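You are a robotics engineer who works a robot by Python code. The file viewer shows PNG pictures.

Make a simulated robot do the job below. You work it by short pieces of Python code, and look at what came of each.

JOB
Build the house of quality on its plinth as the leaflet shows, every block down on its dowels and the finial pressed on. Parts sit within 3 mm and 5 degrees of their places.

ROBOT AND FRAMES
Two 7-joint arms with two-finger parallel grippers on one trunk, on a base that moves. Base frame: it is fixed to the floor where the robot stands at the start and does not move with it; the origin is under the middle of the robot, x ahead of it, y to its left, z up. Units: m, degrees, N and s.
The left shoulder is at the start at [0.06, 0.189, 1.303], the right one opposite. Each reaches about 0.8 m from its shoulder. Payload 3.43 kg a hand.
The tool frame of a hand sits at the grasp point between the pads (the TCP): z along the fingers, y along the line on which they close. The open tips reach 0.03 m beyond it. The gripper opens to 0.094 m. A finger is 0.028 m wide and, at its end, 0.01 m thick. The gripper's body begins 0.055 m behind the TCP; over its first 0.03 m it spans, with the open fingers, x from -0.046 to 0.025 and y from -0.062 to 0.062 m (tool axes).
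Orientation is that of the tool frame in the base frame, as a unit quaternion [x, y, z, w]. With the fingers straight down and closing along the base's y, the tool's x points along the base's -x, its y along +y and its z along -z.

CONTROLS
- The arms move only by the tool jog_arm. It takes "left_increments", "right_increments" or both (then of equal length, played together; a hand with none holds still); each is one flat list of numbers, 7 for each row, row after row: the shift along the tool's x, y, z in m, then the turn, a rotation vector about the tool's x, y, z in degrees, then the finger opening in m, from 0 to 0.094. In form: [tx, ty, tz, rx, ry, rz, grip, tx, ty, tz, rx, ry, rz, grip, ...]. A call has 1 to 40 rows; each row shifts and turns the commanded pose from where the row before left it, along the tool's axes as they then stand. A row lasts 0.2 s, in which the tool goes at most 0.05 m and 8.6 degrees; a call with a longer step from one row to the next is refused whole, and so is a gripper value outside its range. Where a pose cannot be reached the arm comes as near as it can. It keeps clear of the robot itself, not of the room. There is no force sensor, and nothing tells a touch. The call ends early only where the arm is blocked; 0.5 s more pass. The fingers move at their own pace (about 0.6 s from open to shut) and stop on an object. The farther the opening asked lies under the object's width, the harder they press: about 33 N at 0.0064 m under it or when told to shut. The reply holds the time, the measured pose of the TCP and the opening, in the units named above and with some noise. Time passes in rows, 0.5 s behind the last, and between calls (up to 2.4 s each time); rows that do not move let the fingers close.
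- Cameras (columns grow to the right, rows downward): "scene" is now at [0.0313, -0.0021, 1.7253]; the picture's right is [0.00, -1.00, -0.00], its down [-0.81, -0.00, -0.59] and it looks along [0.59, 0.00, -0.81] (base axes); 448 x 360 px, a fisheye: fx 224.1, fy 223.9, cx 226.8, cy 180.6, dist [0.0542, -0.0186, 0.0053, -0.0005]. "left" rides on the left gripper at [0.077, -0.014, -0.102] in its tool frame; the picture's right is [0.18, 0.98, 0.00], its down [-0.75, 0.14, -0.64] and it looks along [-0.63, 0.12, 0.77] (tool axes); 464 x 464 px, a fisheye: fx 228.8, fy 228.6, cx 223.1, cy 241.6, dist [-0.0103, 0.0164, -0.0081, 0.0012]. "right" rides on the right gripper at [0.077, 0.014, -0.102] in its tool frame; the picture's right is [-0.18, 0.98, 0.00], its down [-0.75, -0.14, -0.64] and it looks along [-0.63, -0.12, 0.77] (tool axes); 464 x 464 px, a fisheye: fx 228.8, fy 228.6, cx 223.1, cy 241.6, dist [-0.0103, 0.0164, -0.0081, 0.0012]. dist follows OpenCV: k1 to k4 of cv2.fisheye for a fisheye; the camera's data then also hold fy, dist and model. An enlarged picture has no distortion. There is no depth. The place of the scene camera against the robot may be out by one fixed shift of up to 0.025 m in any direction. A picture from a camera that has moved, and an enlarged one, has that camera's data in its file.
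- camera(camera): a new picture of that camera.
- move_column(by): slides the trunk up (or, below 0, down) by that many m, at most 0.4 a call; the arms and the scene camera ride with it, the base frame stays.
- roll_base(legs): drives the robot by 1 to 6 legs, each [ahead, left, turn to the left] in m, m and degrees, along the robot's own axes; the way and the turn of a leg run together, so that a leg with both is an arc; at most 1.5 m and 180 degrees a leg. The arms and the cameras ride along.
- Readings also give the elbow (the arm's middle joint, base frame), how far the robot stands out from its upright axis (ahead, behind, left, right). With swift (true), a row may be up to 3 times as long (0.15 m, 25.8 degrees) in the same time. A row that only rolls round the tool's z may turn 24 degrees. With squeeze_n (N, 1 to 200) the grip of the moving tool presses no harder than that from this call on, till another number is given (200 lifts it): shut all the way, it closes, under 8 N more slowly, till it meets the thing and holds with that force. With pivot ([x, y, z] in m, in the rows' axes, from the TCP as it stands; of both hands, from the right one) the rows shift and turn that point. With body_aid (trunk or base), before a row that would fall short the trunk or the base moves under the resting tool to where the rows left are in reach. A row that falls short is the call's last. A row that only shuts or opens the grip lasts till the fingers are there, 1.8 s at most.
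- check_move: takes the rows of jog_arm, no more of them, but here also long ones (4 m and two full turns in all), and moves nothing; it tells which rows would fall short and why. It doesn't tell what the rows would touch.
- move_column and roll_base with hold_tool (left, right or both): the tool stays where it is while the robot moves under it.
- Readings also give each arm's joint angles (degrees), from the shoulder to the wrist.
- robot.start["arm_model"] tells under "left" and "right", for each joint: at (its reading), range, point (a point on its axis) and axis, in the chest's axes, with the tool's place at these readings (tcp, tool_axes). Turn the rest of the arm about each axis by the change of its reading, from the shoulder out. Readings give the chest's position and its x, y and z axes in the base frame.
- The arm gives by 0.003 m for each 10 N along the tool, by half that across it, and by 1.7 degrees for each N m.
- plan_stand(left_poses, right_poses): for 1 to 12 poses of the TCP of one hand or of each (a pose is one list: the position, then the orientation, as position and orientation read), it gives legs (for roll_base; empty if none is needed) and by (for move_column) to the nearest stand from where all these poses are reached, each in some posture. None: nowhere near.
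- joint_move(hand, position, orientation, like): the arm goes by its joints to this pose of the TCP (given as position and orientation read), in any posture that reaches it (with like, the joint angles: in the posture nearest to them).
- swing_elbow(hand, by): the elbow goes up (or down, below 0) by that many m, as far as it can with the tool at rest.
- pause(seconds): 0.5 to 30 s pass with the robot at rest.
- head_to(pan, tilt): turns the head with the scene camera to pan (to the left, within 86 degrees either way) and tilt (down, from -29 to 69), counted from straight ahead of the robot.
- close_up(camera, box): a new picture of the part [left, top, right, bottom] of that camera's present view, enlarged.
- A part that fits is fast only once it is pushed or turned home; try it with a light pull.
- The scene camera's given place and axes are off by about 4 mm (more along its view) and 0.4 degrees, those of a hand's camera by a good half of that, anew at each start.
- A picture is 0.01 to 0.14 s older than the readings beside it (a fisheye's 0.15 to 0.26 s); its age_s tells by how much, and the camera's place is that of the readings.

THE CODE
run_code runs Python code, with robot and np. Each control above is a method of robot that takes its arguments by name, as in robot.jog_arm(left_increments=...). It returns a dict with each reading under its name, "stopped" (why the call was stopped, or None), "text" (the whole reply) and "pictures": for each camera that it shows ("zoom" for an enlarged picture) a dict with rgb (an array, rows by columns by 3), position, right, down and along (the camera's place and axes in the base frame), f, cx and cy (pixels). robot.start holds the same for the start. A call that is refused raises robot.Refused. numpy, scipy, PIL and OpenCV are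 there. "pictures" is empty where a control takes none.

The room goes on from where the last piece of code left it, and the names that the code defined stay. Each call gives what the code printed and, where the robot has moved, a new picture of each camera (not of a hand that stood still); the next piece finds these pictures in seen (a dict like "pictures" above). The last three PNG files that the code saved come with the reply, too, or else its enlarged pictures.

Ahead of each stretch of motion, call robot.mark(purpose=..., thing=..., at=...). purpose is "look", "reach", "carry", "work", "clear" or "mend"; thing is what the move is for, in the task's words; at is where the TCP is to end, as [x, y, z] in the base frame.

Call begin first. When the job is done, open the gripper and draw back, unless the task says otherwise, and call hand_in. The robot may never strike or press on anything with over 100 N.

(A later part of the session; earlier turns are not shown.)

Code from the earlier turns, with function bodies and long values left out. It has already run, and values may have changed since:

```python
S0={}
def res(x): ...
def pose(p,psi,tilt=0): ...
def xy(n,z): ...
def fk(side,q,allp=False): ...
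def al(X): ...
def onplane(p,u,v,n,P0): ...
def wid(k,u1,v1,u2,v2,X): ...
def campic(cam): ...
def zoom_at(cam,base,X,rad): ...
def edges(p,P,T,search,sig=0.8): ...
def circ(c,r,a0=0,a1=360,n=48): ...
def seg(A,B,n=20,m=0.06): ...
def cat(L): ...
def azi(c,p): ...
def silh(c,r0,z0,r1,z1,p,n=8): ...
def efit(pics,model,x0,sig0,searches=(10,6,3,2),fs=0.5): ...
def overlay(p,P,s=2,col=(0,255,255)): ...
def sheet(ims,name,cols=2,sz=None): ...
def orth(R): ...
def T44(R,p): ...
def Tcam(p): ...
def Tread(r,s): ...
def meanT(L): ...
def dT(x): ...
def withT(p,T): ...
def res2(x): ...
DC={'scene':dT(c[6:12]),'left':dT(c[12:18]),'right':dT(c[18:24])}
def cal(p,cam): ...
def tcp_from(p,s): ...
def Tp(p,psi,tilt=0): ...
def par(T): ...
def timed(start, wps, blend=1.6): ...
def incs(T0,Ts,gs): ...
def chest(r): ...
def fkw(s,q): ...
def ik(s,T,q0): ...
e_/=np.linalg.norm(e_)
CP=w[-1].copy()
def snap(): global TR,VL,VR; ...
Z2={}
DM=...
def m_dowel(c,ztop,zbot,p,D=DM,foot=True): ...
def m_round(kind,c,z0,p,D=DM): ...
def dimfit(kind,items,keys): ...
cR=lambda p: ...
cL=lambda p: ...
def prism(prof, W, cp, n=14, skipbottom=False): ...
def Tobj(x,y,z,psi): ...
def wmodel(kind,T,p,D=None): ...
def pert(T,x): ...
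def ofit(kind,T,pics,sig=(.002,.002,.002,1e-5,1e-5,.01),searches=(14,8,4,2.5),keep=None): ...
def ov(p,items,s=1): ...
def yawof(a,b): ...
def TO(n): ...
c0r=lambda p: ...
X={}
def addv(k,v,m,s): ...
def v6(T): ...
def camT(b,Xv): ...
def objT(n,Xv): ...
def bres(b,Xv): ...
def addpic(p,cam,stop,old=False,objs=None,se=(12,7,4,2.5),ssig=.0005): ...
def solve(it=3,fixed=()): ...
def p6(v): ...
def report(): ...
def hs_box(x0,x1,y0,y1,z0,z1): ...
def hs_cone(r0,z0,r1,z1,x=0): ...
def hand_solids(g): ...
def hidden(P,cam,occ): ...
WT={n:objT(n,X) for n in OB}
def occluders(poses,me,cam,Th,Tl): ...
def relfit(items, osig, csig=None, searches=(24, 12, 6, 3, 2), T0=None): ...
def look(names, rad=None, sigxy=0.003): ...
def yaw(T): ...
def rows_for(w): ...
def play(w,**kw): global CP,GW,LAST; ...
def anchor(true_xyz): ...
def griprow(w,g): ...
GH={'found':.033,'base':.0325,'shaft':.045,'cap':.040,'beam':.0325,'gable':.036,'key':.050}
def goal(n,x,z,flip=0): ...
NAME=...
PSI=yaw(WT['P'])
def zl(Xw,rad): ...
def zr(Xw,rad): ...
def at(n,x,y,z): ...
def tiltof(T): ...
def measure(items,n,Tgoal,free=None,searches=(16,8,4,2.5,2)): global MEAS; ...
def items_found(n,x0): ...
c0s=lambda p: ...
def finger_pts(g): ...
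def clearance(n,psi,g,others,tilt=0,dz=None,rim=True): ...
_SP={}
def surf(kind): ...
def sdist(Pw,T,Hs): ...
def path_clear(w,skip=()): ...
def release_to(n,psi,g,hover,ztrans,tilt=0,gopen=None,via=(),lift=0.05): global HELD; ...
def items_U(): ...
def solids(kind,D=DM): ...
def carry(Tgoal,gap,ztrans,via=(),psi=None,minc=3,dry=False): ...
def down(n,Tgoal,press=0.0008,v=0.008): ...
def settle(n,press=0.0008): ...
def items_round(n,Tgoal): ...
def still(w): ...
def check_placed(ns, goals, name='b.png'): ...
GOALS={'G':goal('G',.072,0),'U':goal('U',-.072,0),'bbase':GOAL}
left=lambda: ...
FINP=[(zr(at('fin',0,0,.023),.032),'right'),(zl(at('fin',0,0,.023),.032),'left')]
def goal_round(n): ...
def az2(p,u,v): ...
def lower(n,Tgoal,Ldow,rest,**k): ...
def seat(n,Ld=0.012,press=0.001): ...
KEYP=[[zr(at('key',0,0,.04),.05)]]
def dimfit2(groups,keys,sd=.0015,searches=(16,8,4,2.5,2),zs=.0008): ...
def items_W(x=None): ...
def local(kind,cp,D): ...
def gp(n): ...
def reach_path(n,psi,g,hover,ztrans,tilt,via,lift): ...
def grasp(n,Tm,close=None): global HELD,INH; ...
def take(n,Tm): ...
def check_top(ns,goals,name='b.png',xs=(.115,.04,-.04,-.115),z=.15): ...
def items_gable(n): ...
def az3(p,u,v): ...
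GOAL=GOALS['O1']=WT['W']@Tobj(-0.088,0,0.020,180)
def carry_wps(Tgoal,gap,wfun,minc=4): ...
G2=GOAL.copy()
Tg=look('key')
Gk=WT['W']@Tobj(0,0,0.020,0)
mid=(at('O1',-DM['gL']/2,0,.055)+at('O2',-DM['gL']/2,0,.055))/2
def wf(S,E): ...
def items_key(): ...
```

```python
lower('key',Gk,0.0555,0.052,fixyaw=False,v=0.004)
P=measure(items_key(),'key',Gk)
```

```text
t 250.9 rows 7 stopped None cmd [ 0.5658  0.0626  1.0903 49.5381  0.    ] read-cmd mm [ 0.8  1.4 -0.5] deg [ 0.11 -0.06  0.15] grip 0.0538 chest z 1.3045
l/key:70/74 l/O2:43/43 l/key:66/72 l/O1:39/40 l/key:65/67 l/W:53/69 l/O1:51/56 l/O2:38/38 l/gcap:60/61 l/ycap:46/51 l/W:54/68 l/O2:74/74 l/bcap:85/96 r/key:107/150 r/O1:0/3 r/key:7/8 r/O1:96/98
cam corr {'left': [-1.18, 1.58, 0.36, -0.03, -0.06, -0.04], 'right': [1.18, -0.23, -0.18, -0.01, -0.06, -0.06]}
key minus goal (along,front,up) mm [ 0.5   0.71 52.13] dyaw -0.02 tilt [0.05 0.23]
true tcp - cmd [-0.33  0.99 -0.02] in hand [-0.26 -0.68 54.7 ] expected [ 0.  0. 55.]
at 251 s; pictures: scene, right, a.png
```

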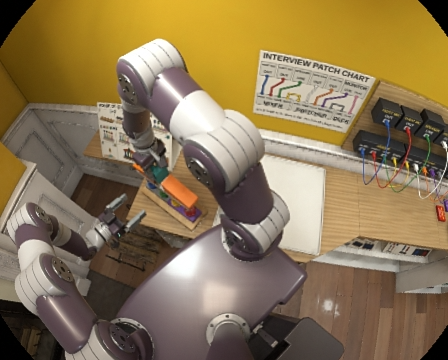

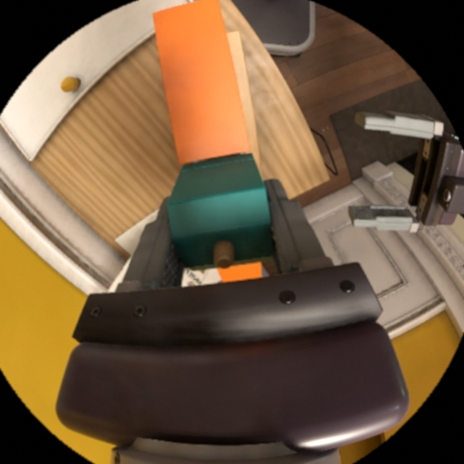

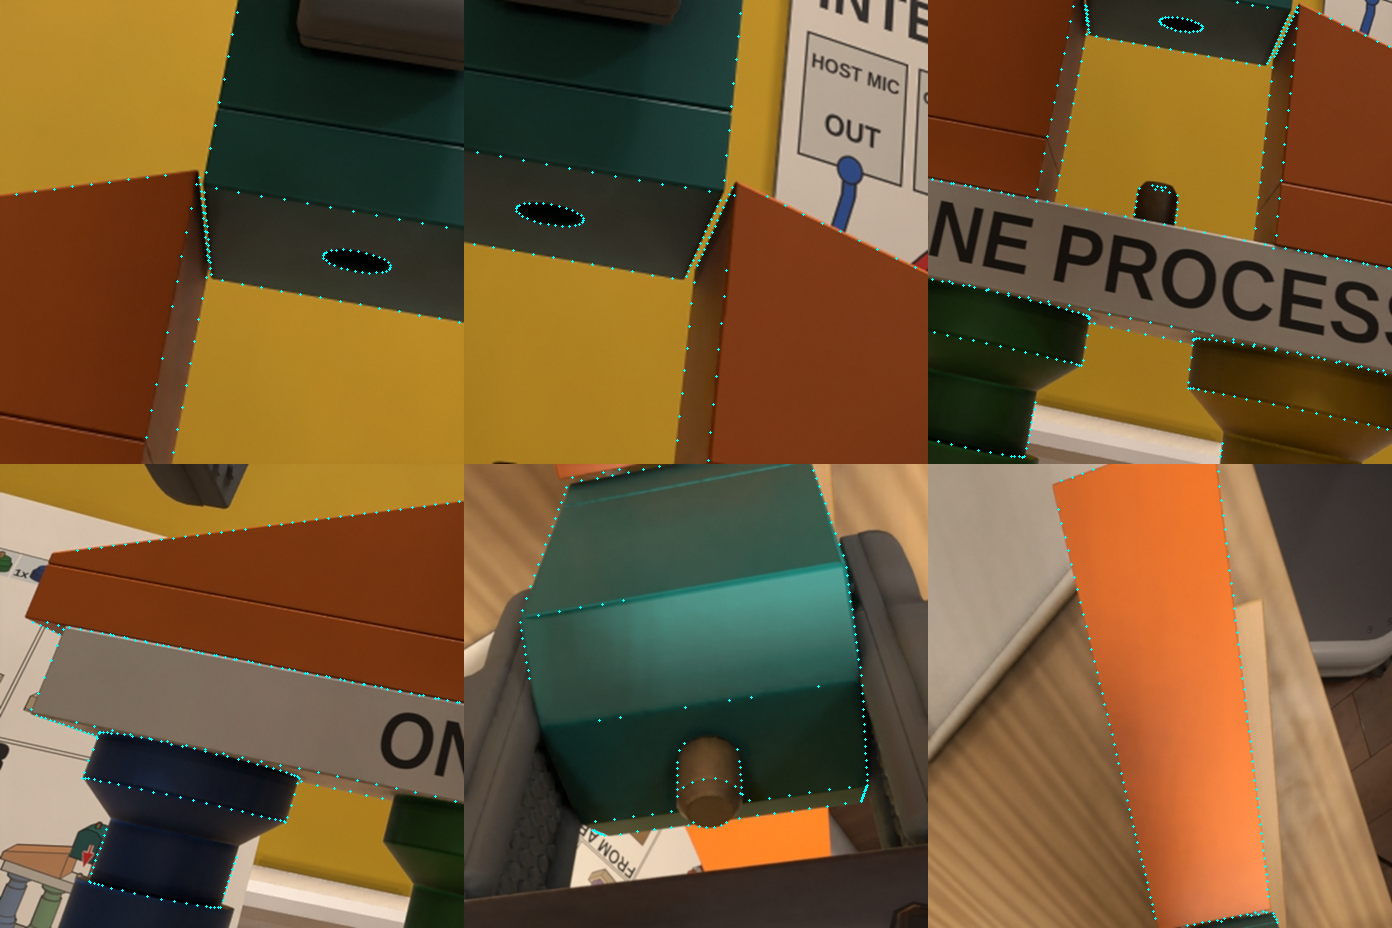

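```python
T=MEAS['P']['key'];anchor(MEAS['Tt'][:3,3]);d=Gk[:3,3]-T[:3,3];d[:2]*=0.7
S=CP.copy();S[:3]+=d;a=S.copy();a[2]+=0.035;b=S.copy();b[2]+=0.016;c=S.copy();c[2]-=0.001
robot.mark(purpose='carry',thing=NAME['key'],at=[float(x) for x in S[:3]])
play(still(timed(CP,[(a,.008),(b,.008),(c,.004)],1.0)));snap();WT['key']=Tobj(*Gk[:3,3],yaw(T))
P=measure(items_key(),'key',Gk,{'W':[.0005,.0005,.0002,.003,.001,.002],'O1':[.0005,.0005,.0002,.003,.001,.002],'O2':[.0005,.0005,.0002,.003,.001,.002]})
```

```text
t 253.4 rows 12 stopped None cmd [ 0.5656  0.063   1.0372 49.5381  0.    ] read-cmd mm [-1.4  0.3  1.3] deg [ 0.16 -0.05 -0.1 ] grip 0.0538 chest z 1.3057
l/key:18/21 l/O2:32/33 l/key:19/21 l/O1:25/28 l/key:27/41 l/W:41/50 l/O1:34/35 l/O2:19/20 l/gcap:58/60 l/ycap:48/51 l/W:53/68 l/O2:75/75 l/bcap:89/93 r/key:85/133 r/O1:20/23 r/key:130/146 r/O1:95/95
cam corr {'left': [-0.85, 0.19, 0.85, 0.05, -0.02, 0.01], 'right': [0.61, 0.45, 0.46, -0.01, 0.01, -0.02]}
W moved [-0.07 -0.14  0.04] dyaw 0.01 tilt [0.02 0.02]
O1 moved [-0.1   0.68 -0.12] dyaw 0.13 tilt [0.08 0.08]
O2 moved [ 0.16 -0.2   0.03] dyaw -0.02 tilt [-0.04 -0.03]
key minus goal (along,front,up) mm [ 0.5   0.51 -0.07] dyaw 0.19 tilt [-0.02  0.08]
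true tcp - cmd [0.18 0.31 0.93] in hand [-0.28 -0.11 54.7 ] expected [ 0.  0. 55.]
at 253 s; pictures: scene, right, a.png
```

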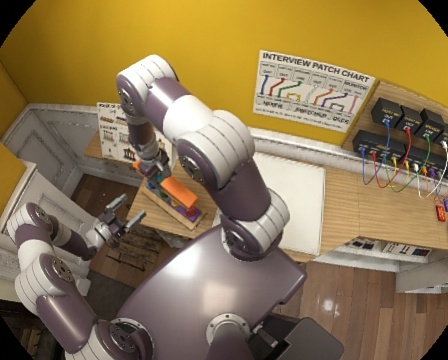

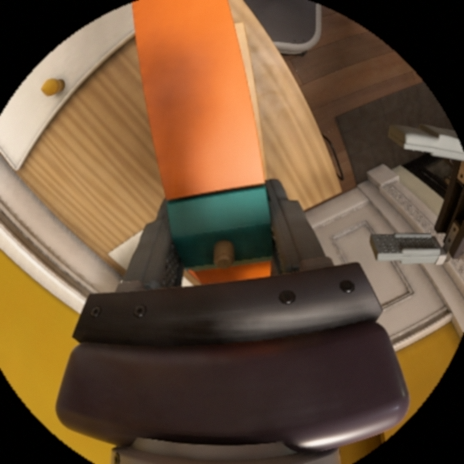

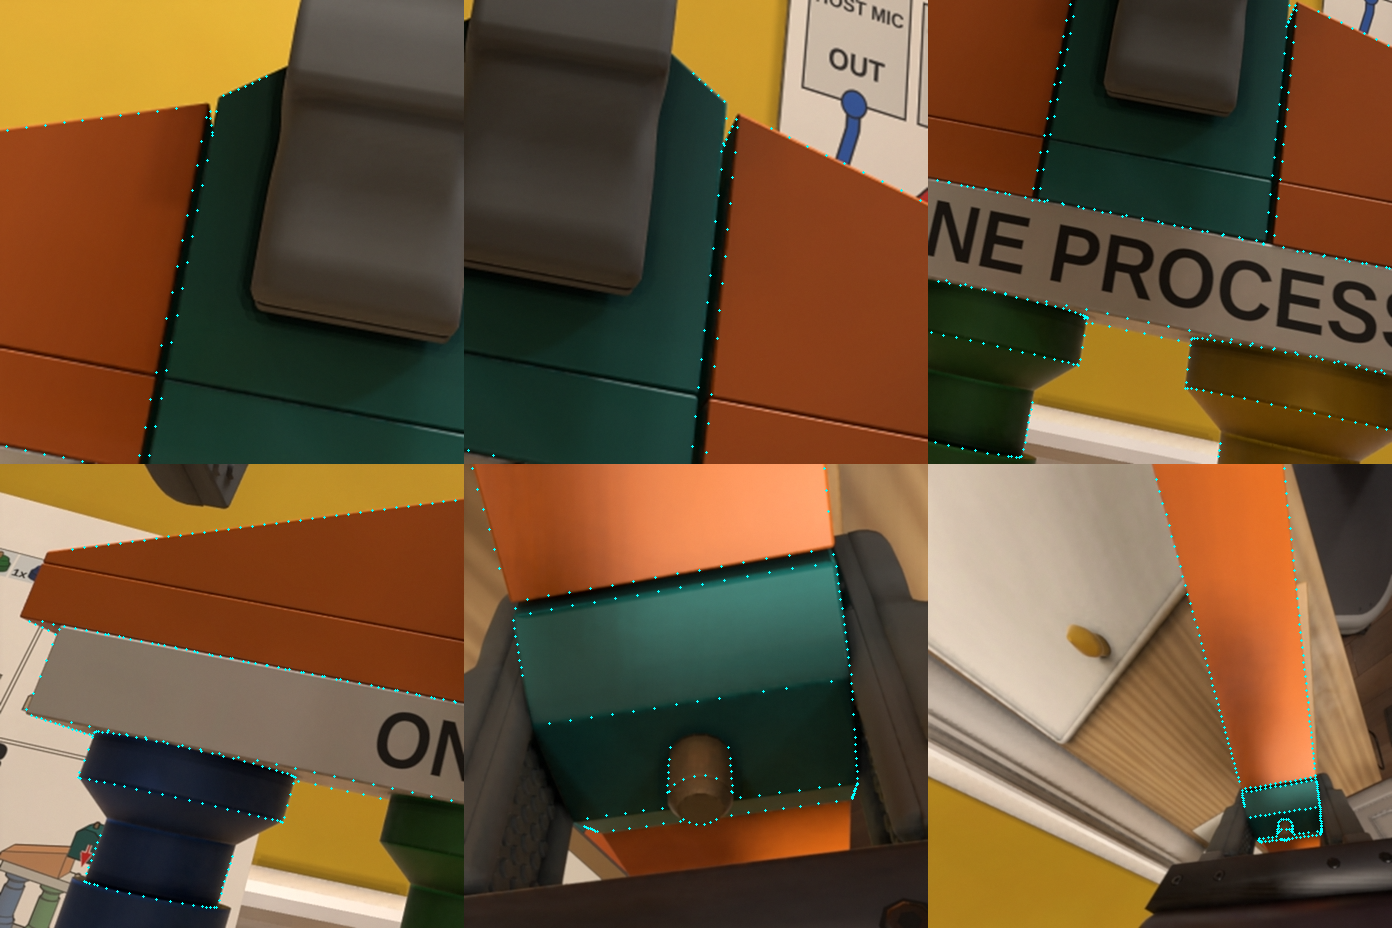

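```python
for k in('W','O1','O2'): WT[k]=Tobj(*MEAS['P'][k][:3,3],yaw(MEAS['P'][k]))
settle('key',0.0009)
DM.update(f0=.0105,f1=.0135,fz1=.014,fz2=.022,fz3=.030,fz4=.0465,f4=.002)
def finprof(D): return [(D['f0'],0),(D['f0'],D['fz1']),(D['f1'],D['fz2']),(D['f1'],D['fz3']),(D['f4'],D['fz4'])]
_local3=local
def local(kind,cp,D):
    if kind!='fin': return _local3(kind,cp,D)
    Fp=finprof(D);p={'position':cp};a=azi(np.zeros(3),p)
    L=[silh([0,0],*Fp[i],*Fp[i+1],p,8) for i in range(4)]
    L+=[circ([0,0,0],Fp[0][0],a-80,a+80,16),circ([0,0,Fp[3][1]],Fp[3][0],a-80,a+80,14),circ([0,0,Fp[4][1]],Fp[4][0],a+90,a+270,8),circ([0,0,Fp[2][1]],Fp[2][0],a-80,a+80,12)]
    P,T=cat(L);V=np.ones(len(P),bool)
    P2,T2=cat([circ([0,0,0],Fp[0][0],a+100,a+260,14),circ([0,0,0],D['rhg'],0,360,24)])
    return np.vstack([P,P2]),np.vstack([T,T2]),np.r_[V,np.full(len(P2),cp[2]<-0.01)]
FIN=finprof(DM);_SP.clear()
fp=[FINP[0][0],FINP[1][0],FINP[2][0],cL(Z2['lfin']),withT(S0['lFin'],dT(X['B0'])@Tcam(S0['lFin'])@DC['left'])]
d4,ims=dimfit2([('fin',[p]) for p in fp],['f0','f1','fz1','fz2','fz3','fz4','f4'],.002,(24,14,8,4,2),zs=.0015)
sheet(ims+[overlay(fp[3],None,1).rotate(180)],'a.png',3)
```

```text
{'f0': 10.94, 'f1': 13.96, 'fz1': 12.74, 'fz2': 19.59, 'fz3': 29.97, 'fz4': 45.7, 'f4': 2.22} {'n': 515, 'inl': 0.8718446601941747, 'med': 0.2649947665782242}
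[[-1.54, 0.46, -0.1, 0.0, -0.0, 0.0], [0.56, 0.45, -0.12, 0.01, -0.02, 0.0], [-0.44, 1.2, 0.53, 0.02, -0.09, 0.0], [-0.77, 0.33, -0.2, -0.01, -0.26, -0.0], [0.17, -0.24, -0.95, -0.01, -0.01, -0.0]]
at 253 s; pictures: a.png
```

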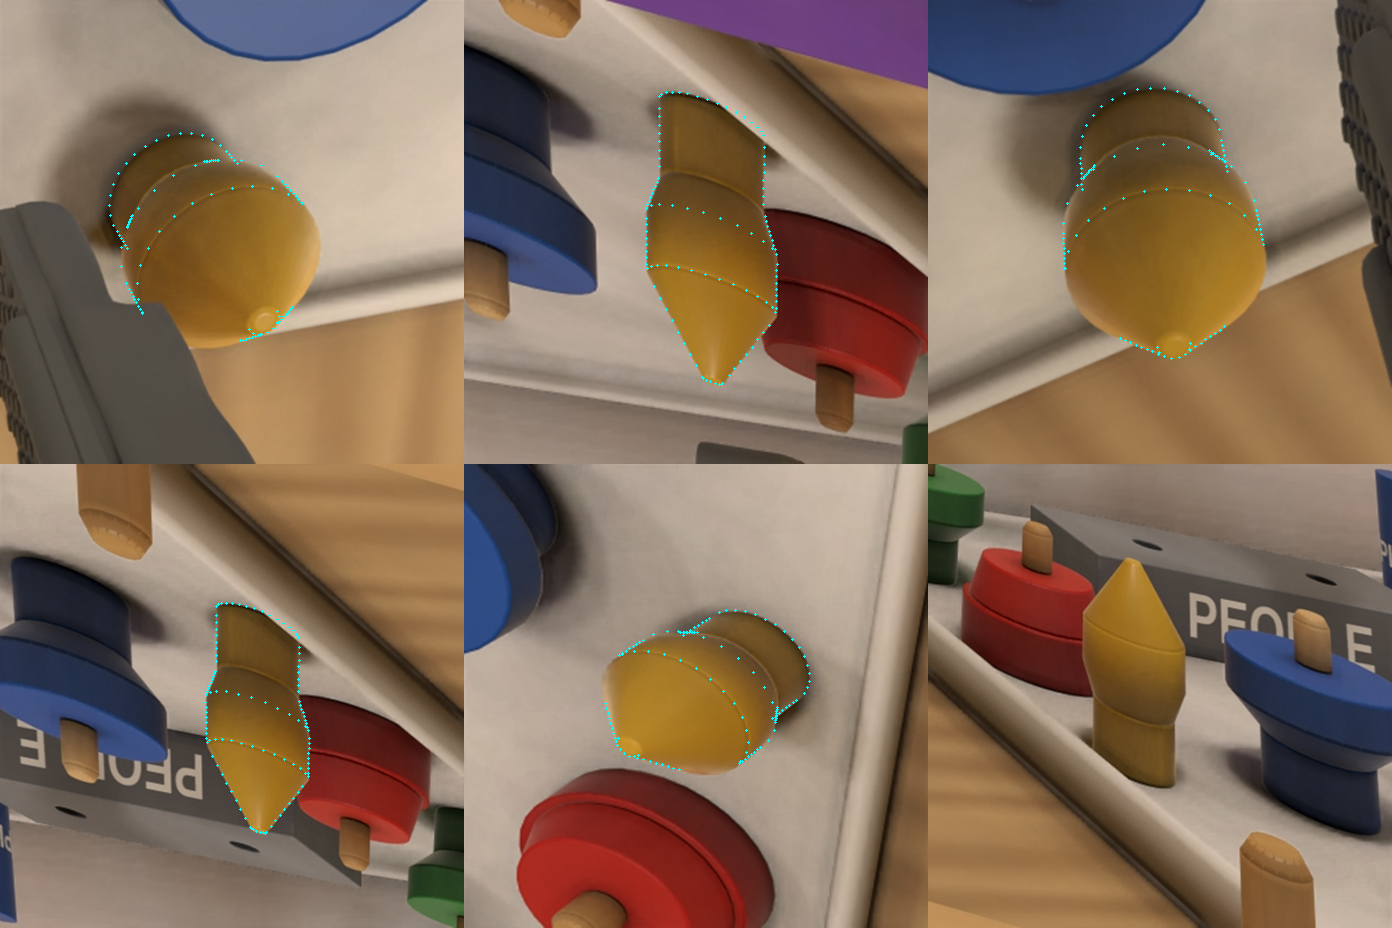

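```python
DM.update(d4);FIN=finprof(DM);_SP.clear();GH['fin']=0.043
WT['fin'][:2,3]+=[-0.0004,0.0004]
release_to('fin',PSI,0.044,0.052,1.08,lift=0.07,gopen=0.072)
check_top(['key','O1','O2','W'],[goal('',0,.154),goal('',-.088,.154,180),goal('',.088,.154),goal('',0,.134)],xs=(.115,.02,-.02,-.115),z=.178)
Tg=look('fin')
```

```text
clear [(8.8, 'key', 2.7), (11.1, 'O1', 2.7), (12.4, 'O2', 0.0), (24.0, 'W', 0.0)]
t 254.2 rows 1 stopped None cmd [ 0.5658  0.0633  1.0372 49.5381  0.    ] read-cmd mm [ 0.3  0.1 -2.3] deg [ 0.16 -0.15 -0.06] grip 0.0716 chest z 1.3054
t 258.2 rows 20 stopped None cmd [ 0.6354 -0.2062  0.9004 49.5381  0.    ] read-cmd mm [ 0.3 -1.2 -1.3] deg [0.   0.1  0.21] grip 0.0445 chest z 1.3053
placed key [ 0.75  1.14 -0.21] tilt [0.05 0.14] dyaw 0.27
placed O1 [ 0.2  -0.63 -0.05] tilt [ 0.05 -0.04] dyaw 0.11
placed O2 [ 0.94 -0.92  0.03] tilt [-0.09 -0.1 ] dyaw -0.03
placed W [0.38 0.59 0.06] tilt [-0.01 -0.2 ] dyaw 0.08
l/bcap:46/48 l/W:47/64 l/O2:68/68 l/gcap:45/49 l/ycap:8/9 l/W:30/46 l/O2:47/47 l/O1:20/21 l/key:92/96 l/gcap:20/22 l/ycap:32/38 l/W:32/48 l/O2:18/19 l/O1:43/44 l/key:68/69 l/rcap:62/67 l/W:50/60 l/O1:58/61
fin r/fin:54/63 shift [-0.91  0.36  0.8 ] yaw 0.0
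at 258 s; pictures: scene, right, b.png, a.png
```

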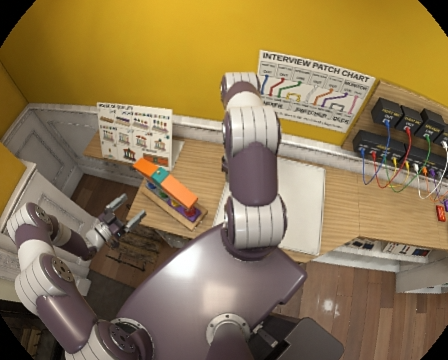

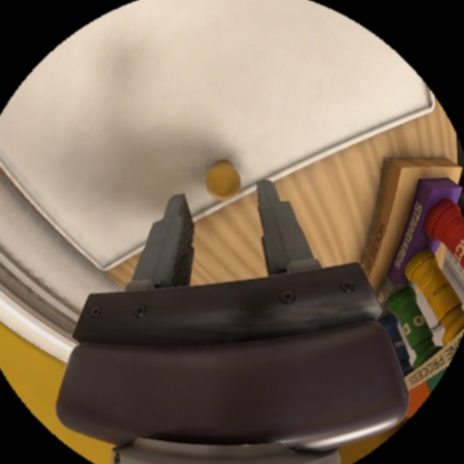

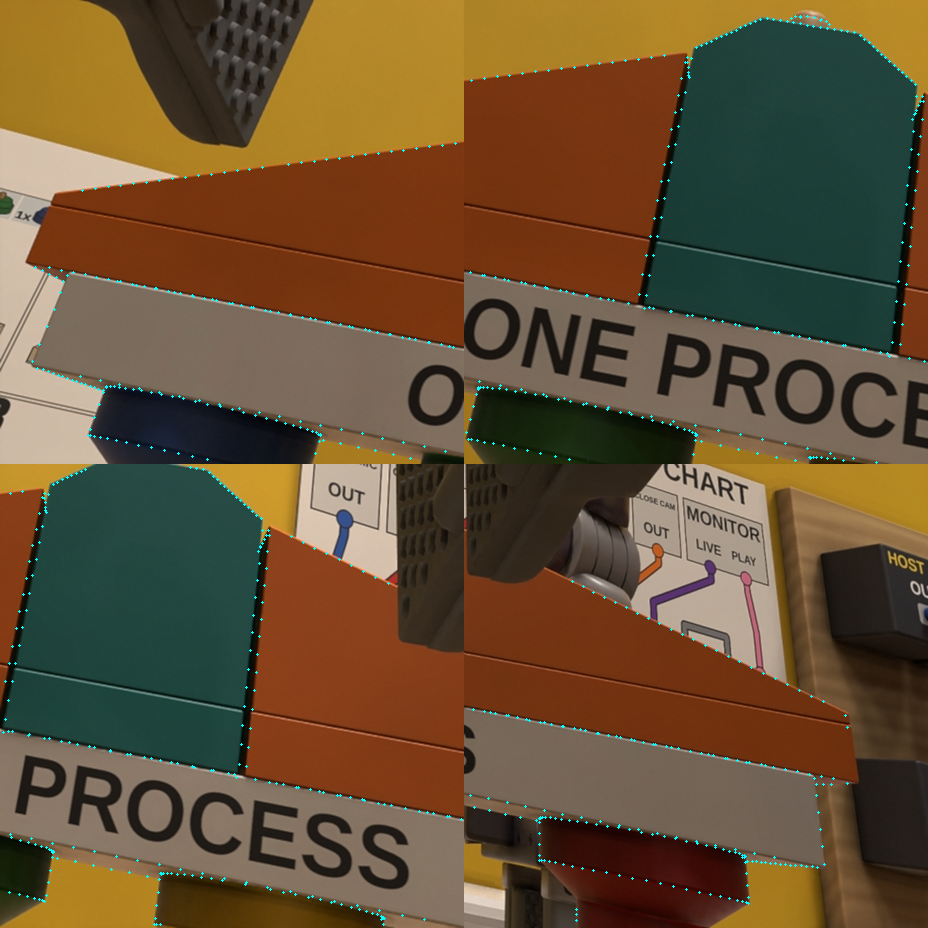

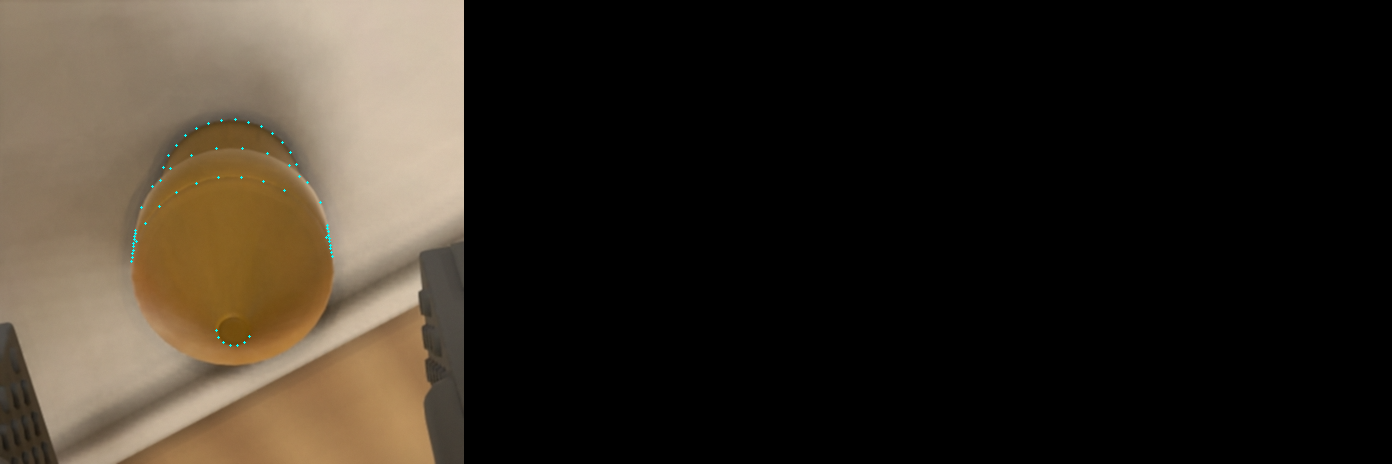

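```python
_local4=local
def local(kind,cp,D):
    P,T,V=_local4(kind,cp,D)
    if kind!='fin': return P,T,V
    a=azi(np.zeros(3),{'position':cp});P2,T2=circ([0,0,D['fz3']],D['f1'],a+95,a+265,24)
    return np.vstack([P,P2]),np.vstack([T,T2]),np.r_[V,np.ones(len(P2),bool)]
_SP.clear();Tg=look('fin')
take('fin',Tg)
GOAL=GOALS['fin']=WT['key']@Tobj(0,0,0.066,0)
def wf(S,E):
    def W(fxy,z): x=S.copy();x[:2]+=fxy*(E[:2]-S[:2]);x[2]=z;return x
    return [(W(0,S[2]+.025),.018),(W(.04,.98),.04),(W(.3,1.10),.042),(W(.7,1.132),.04),(W(1,1.13),.03),(E,.012)]
carry_wps(GOAL,0.013+0.009,wf)
def items_fin():
    k=WT['fin'][2,3]-GOAL[2,3]
    it=[(zl(at('key',0,0,.07+k/2),.034),'left',['fin','key']),(zl(at('key',0,0,.03),.055),'left',['key','W','O1','O2']),(zl(at('W',.10,0,.02),.05),'left',['W','O2','bcap'])]
    return it+[(zr(at('fin',0,0,.018),.032),'right',['fin','key']),(zr(at('key',-.02,0,.06),.045),'right',['key','O1'])]
its=items_fin();P=measure(its,'fin',GOAL,{'key':[.0004,.0004,.0002,.002,.002,.004]})
overlay(its[0][0],None,2).rotate(180).save('b.png')
```

```text
fin r/fin:74/86 shift [-0.88  0.41  0.64] yaw 0.0
clear [(4.2, 'fin', 3.3), (100.0, 'rcap', 0.0), (111.4, 'ycap', 0.0), (136.9, 'U', 3.0)]
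t 259.8 rows 5 stopped None cmd [ 0.6354 -0.2062  0.8484 49.5381  0.    ] read-cmd mm [-0.3 -0.5 -2.1] deg [ 0.   -0.01  0.26] grip 0.0266 chest z 1.3053
clear [(10.1, 'key', 17.0), (24.2, 'O1', 17.0), (24.2, 'O2', 17.0), (58.8, 'rcap', 7.0)]
t 263.7 rows 19 stopped None cmd [ 0.5659  0.0635  1.1141 49.5381  0.    ] read-cmd mm [2.2 0.4 0.7] deg [ 0.   -0.01  0.26] grip 0.0266 chest z 1.3051
l/fin:69/82 l/key:54/58 l/key:90/93 l/W:38/50 l/O1:37/40 l/O2:35/36 l/W:57/68 l/O2:74/75 l/bcap:82/95 r/fin:77/91 r/key:63/67 r/key:89/106 r/O1:16/16
cam corr {'left': [-1.26, 1.38, 0.62, -0.0, -0.04, -0.02], 'right': [-0.19, 1.19, 0.35, -0.05, 0.0, 0.0]}
key moved [0.07 0.18 0.04] dyaw 0.1 tilt [0.03 0.05]
fin minus goal (along,front,up) mm [ 2.51  0.53 24.08] dyaw -49.88 tilt [0.05 0.15]
true tcp - cmd [1.16 2.28 1.08] in hand [-0.06 -0.32 42.  ] expected [ 0.  0. 43.]
at 264 s; pictures: scene, right, a.png, b.png
```

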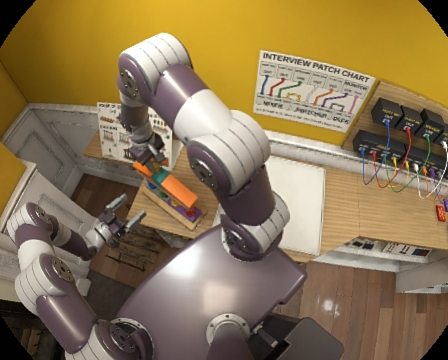

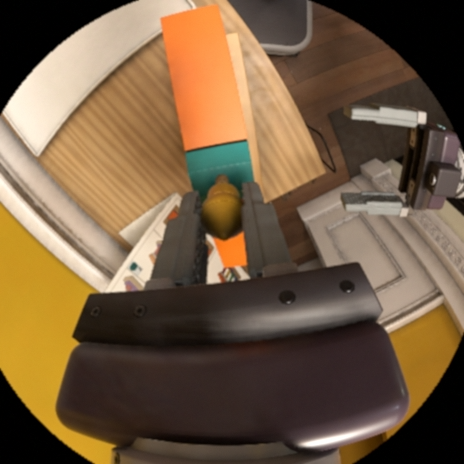

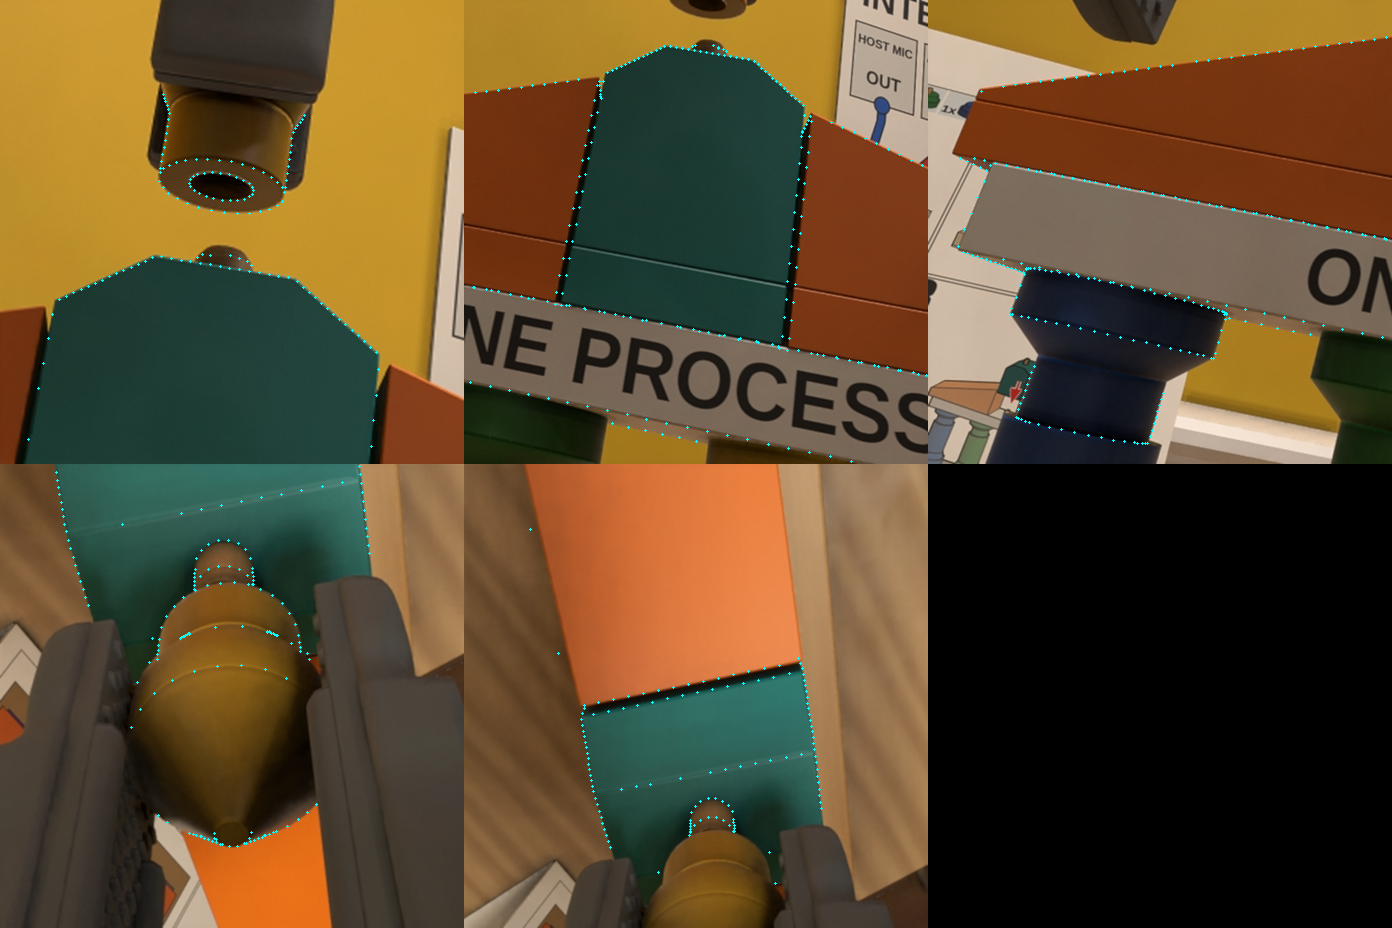

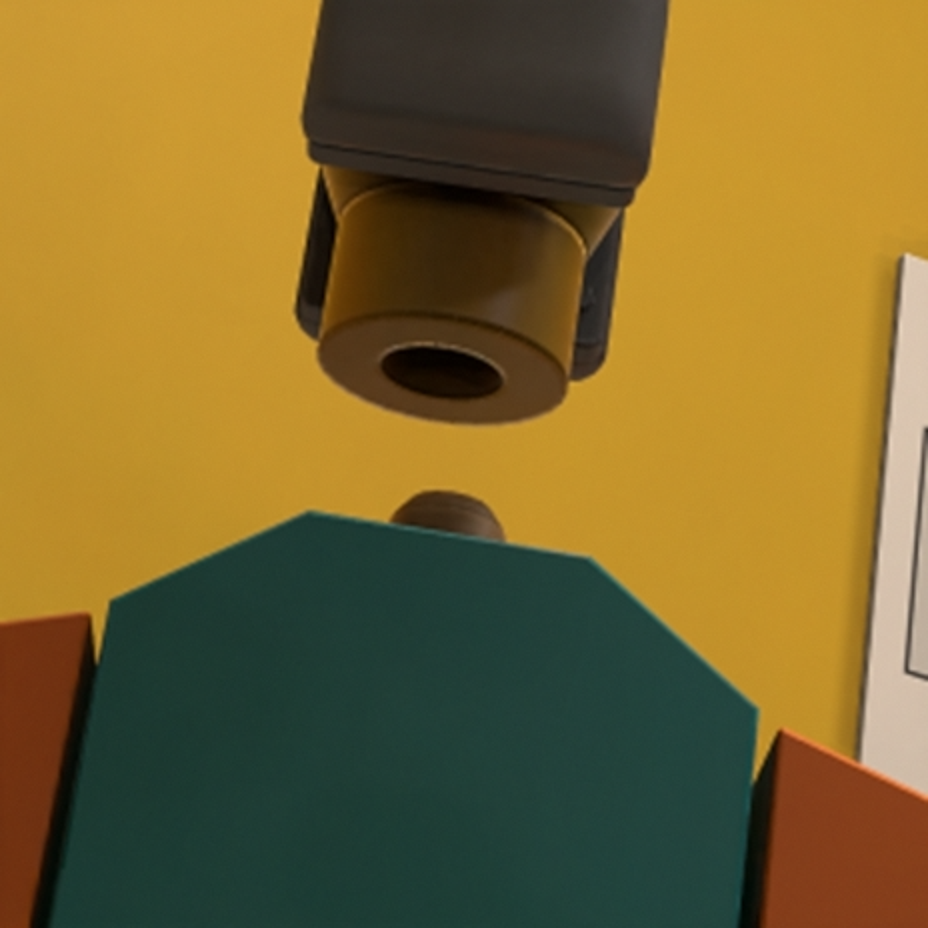

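```python
WT['key']=Tobj(*P['key'][:3,3],yaw(P['key']));GOAL=GOALS['fin']=WT['key']@Tobj(0,0,0.066,0)
lower('fin',GOAL,0.0125,0.007,v=0.004)
its=items_fin();P=measure(its,'fin',GOAL,{'key':[.0004,.0004,.0002,.002,.002,.004]})
```

```text
t 265.2 rows 7 stopped None cmd [ 0.5659  0.0639  1.0982 49.5381  0.    ] read-cmd mm [ 0.4 -0.1 -1.2] deg [0.   0.1  0.21] grip 0.0266 chest z 1.3051
l/fin:35/40 l/key:54/56 l/key:85/86 l/W:40/50 l/O1:37/38 l/O2:36/37 l/W:54/68 l/O2:75/76 l/bcap:86/94 r/fin:80/91 r/key:38/38 r/key:64/66 r/O1:0/15
cam corr {'left': [-1.13, 1.18, 0.47, -0.0, -0.05, 0.0], 'right': [0.76, 1.7, -0.66, -0.01, 0.01, 0.02]}
key moved [-0.1   0.23  0.05] dyaw -0.12 tilt [-0.02  0.07]
fin minus goal (along,front,up) mm [-0.39  0.71  7.12] dyaw -49.98 tilt [-0.27 -0.27]
true tcp - cmd [-0.76  0.06 -0.33] in hand [ 0.19 -0.18 41.54] expected [ 0.  0. 43.]
at 265 s; pictures: scene, right, a.png
```

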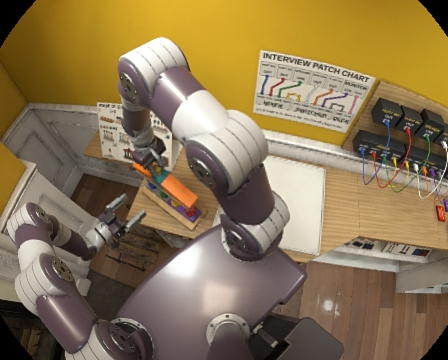

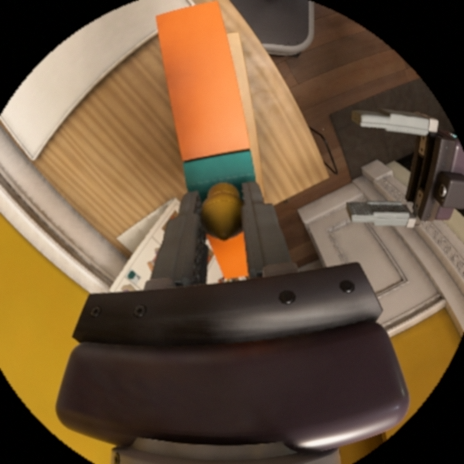

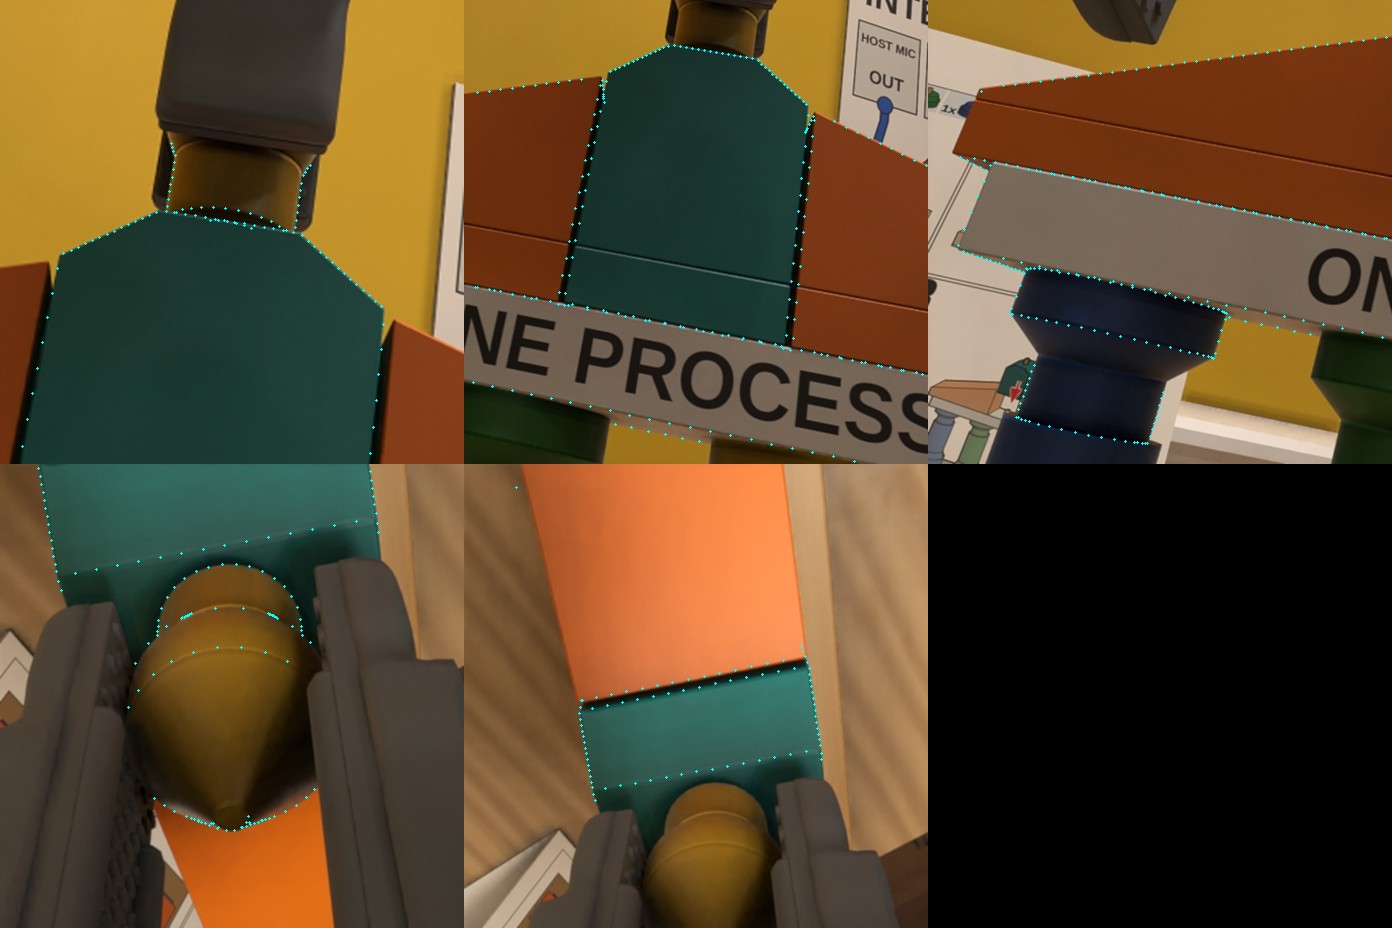

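```python
anchor(MEAS['Tt'][:3,3]);Z0=CP[2]-(P['fin'][2,3]-GOAL[2,3]);print('seat z',Z0)
e=CP.copy();e[2]=Z0-0.005;e[:2]-=0.4*(P['fin'][:2,3]-GOAL[:2,3])
robot.mark(purpose='work',thing='finial (press it on)',at=[float(e[0]),float(e[1]),float(Z0)])
play(still(timed(CP,[(e,.0025)],1.0)));snap();WT['fin']=P['fin'].copy();WT['fin'][2,3]=GOAL[2,3]+0.001
FREE={'key':[.0004,.0004,.0004,.002,.002,.004]}
its=items_fin();P=measure(its,'fin',GOAL,FREE,searches=(24,14,7,4,2))
```

```text
seat z 1.0907123695599636
t 266.9 rows 8 stopped None cmd [ 0.5654  0.0639  1.0857 49.5381  0.    ] read-cmd mm [ 1.6 -0.2  4.3] deg [0.   0.05 0.1 ] grip 0.0266 chest z 1.3049
l/fin:9/12 l/key:54/57 l/key:85/87 l/W:41/49 l/O1:36/38 l/O2:36/38 l/W:56/68 l/O2:72/78 l/bcap:87/96 r/fin:66/89 r/key:32/37 r/key:38/47 r/O1:14/25
cam corr {'left': [-1.88, 0.91, 0.79, 0.01, -0.06, 0.0], 'right': [-0.0, 1.04, 0.57, -0.0, -0.0, 0.0]}
key moved [-0.28 -0.14  0.11] dyaw 0.03 tilt [0.02 0.02]
fin minus goal (along,front,up) mm [-0.5  -0.35 -0.08] dyaw -49.98 tilt [-0.45 -0.24]
true tcp - cmd [ 0.13 -0.91  5.27] in hand [-0.1  -0.23 41.89] expected [ 0.  0. 43.]
at 267 s; pictures: scene, right, a.png
```

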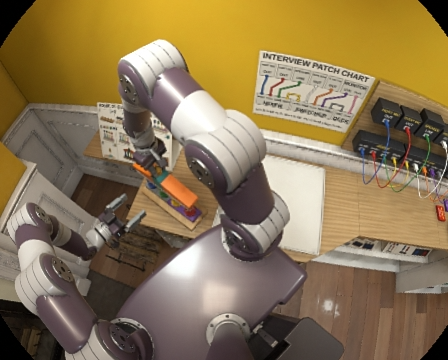

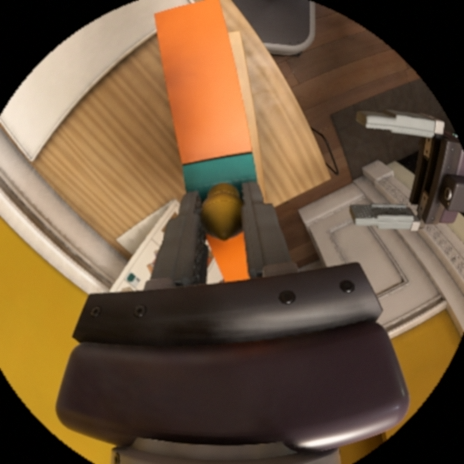

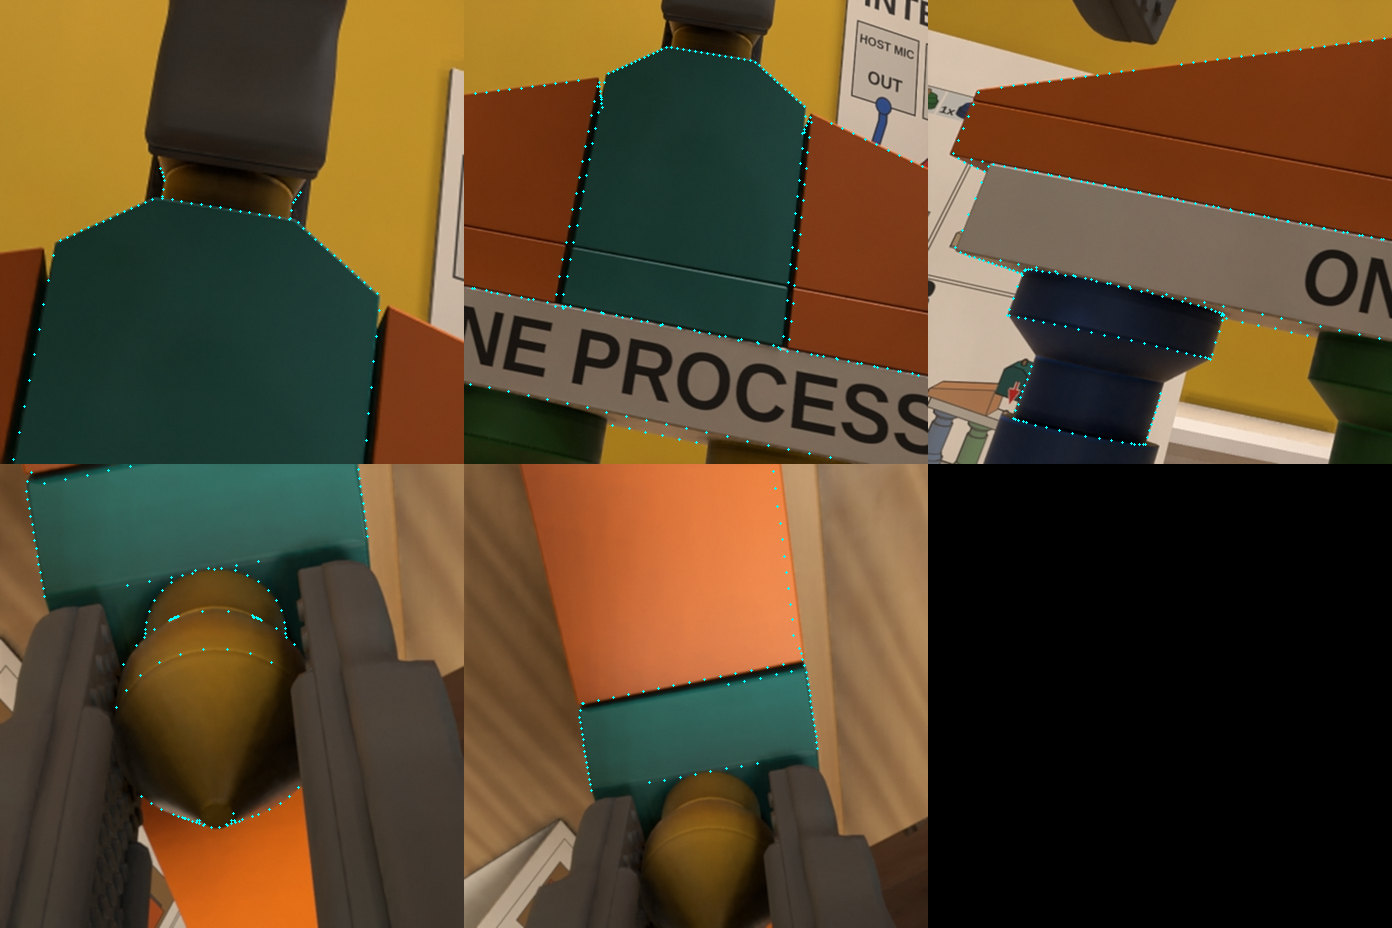

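```python
K0=P['key'].copy();F0=P['fin'].copy()
e=CP.copy();e[2]=Z0+0.003
robot.mark(purpose='work',thing='finial (light pull to check the fit)',at=[float(x) for x in e[:3]])
play(still(timed(CP,[(e,.003)],1.0)));snap();WT['fin']=F0.copy();WT['fin'][2,3]+=0.003;WT['key']=K0.copy();WT['key'][2,3]+=0.0015
its=items_fin();P=measure(its,'fin',GOAL,{'key':[.0005,.0005,.003,.004,.004,.004]},searches=(24,14,7,4,2))
print('key rose',(P['key'][2,3]-K0[2,3])*1000,'finial rose',(P['fin'][2,3]-F0[2,3])*1000)
```

```text
t 268.2 rows 6 stopped None cmd [ 0.5654  0.0639  1.0937 49.5381  0.    ] read-cmd mm [ 0.4 -1.7  1.2] deg [ 0.   -0.16  0.2 ] grip 0.0266 chest z 1.3055
l/fin:5/10 l/key:51/58 l/key:105/119 l/W:40/48 l/O1:36/37 l/O2:38/40 l/W:58/69 l/O2:72/74 l/bcap:84/95 r/fin:75/92 r/key:36/38 r/key:52/55 r/O1:26/39
cam corr {'left': [-1.2, 1.25, 0.74, -0.04, -0.05, -0.01], 'right': [1.61, -1.76, 0.37, -0.03, -0.02, 0.04]}
key moved [-0.33 -0.94  2.34] dyaw -0.07 tilt [ 0.03 -0.44]
fin minus goal (along,front,up) mm [-0.88 -1.76  3.58] dyaw -49.98 tilt [-0.36 -0.34]
true tcp - cmd [ 1.01 -2.    0.98] in hand [-0.13 -0.29 41.94] expected [ 0.  0. 43.]
key rose 3.8446695012954724 finial rose 3.6584965703709837
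at 268 s; pictures: scene, right, a.png
```

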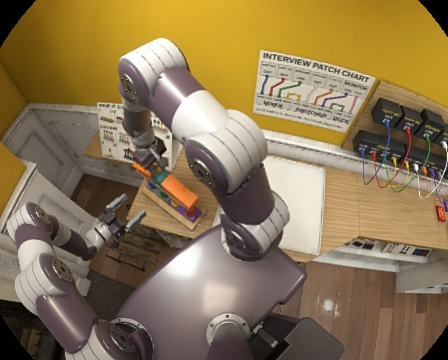

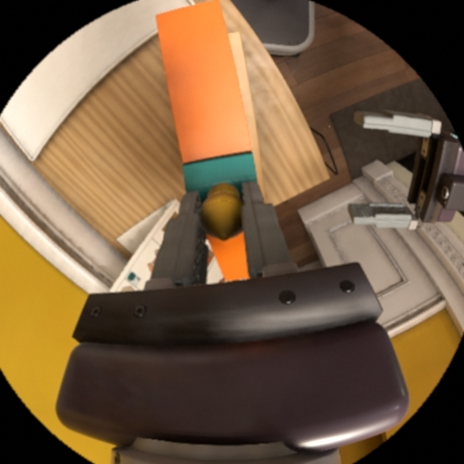

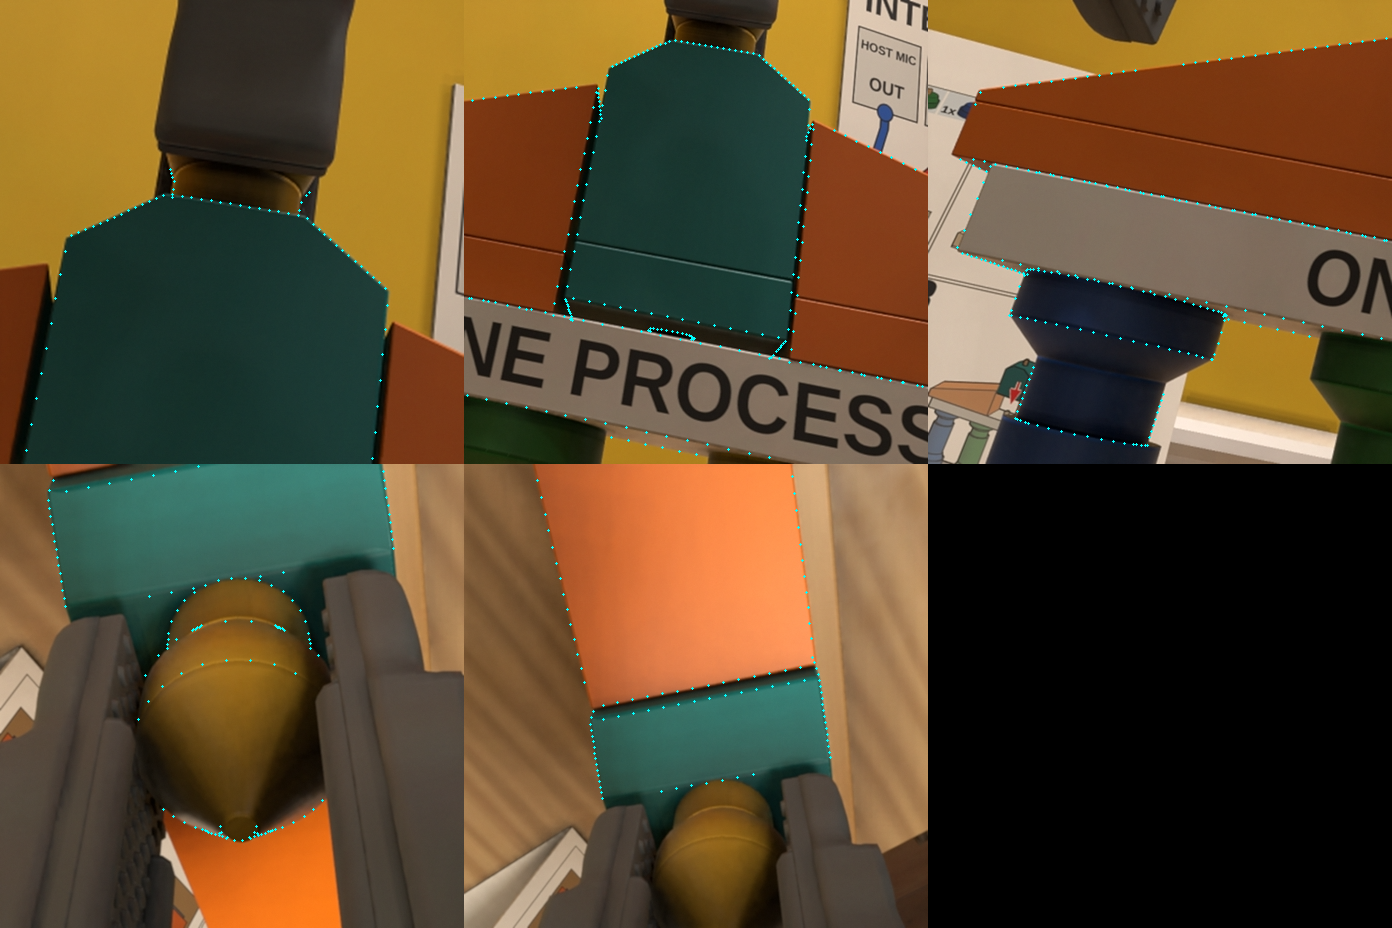

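```python
e=CP.copy();e[2]=Z0-0.0075;e2=e.copy();e2[2]=Z0-0.0012
robot.mark(purpose='work',thing='finial (press home)',at=[float(e[0]),float(e[1]),float(Z0)])
w=timed(CP,[(e,.003)],1.0);w=np.vstack([w,w[-1],timed(e,[(e2,.004)],1.0)])
play(still(w));snap();WT['fin']=F0.copy();WT['key']=K0.copy()
its=items_fin();P=measure(its,'fin',GOAL,{'key':[.0005,.0005,.002,.004,.004,.004]},searches=(20,12,7,4,2))
print('key',(P['key'][2,3]-K0[2,3])*1000,'finial',(P['fin'][2,3]-F0[2,3])*1000)
```

```text
t 270.5 rows 11 stopped None cmd [ 0.5654  0.0639  1.0895 49.5381  0.    ] read-cmd mm [ 1.1 -2.3  0.8] deg [-0.1  -0.01  0.26] grip 0.0266 chest z 1.3055
l/fin:10/12 l/key:51/57 l/key:83/86 l/W:42/49 l/O1:34/38 l/O2:37/39 l/W:58/69 l/O2:72/73 l/bcap:85/95 r/fin:72/90 r/key:39/43 r/key:58/61 r/O1:13/36
cam corr {'left': [-1.1, 1.45, 0.43, -0.04, -0.06, -0.0], 'right': [1.52, -0.08, -0.17, -0.02, -0.01, 0.04]}
key moved [-0.26 -0.91  0.43] dyaw -0.29 tilt [-0.02 -0.33]
fin minus goal (along,front,up) mm [-0.36 -1.54  0.77] dyaw -49.98 tilt [-0.42 -0.32]
true tcp - cmd [ 1.18 -1.54  2.24] in hand [-0.02 -0.24 41.82] expected [ 0.  0. 43.]
key 0.4298698885435437 finial 0.8430697276895494
at 271 s; pictures: scene, right, a.png
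```

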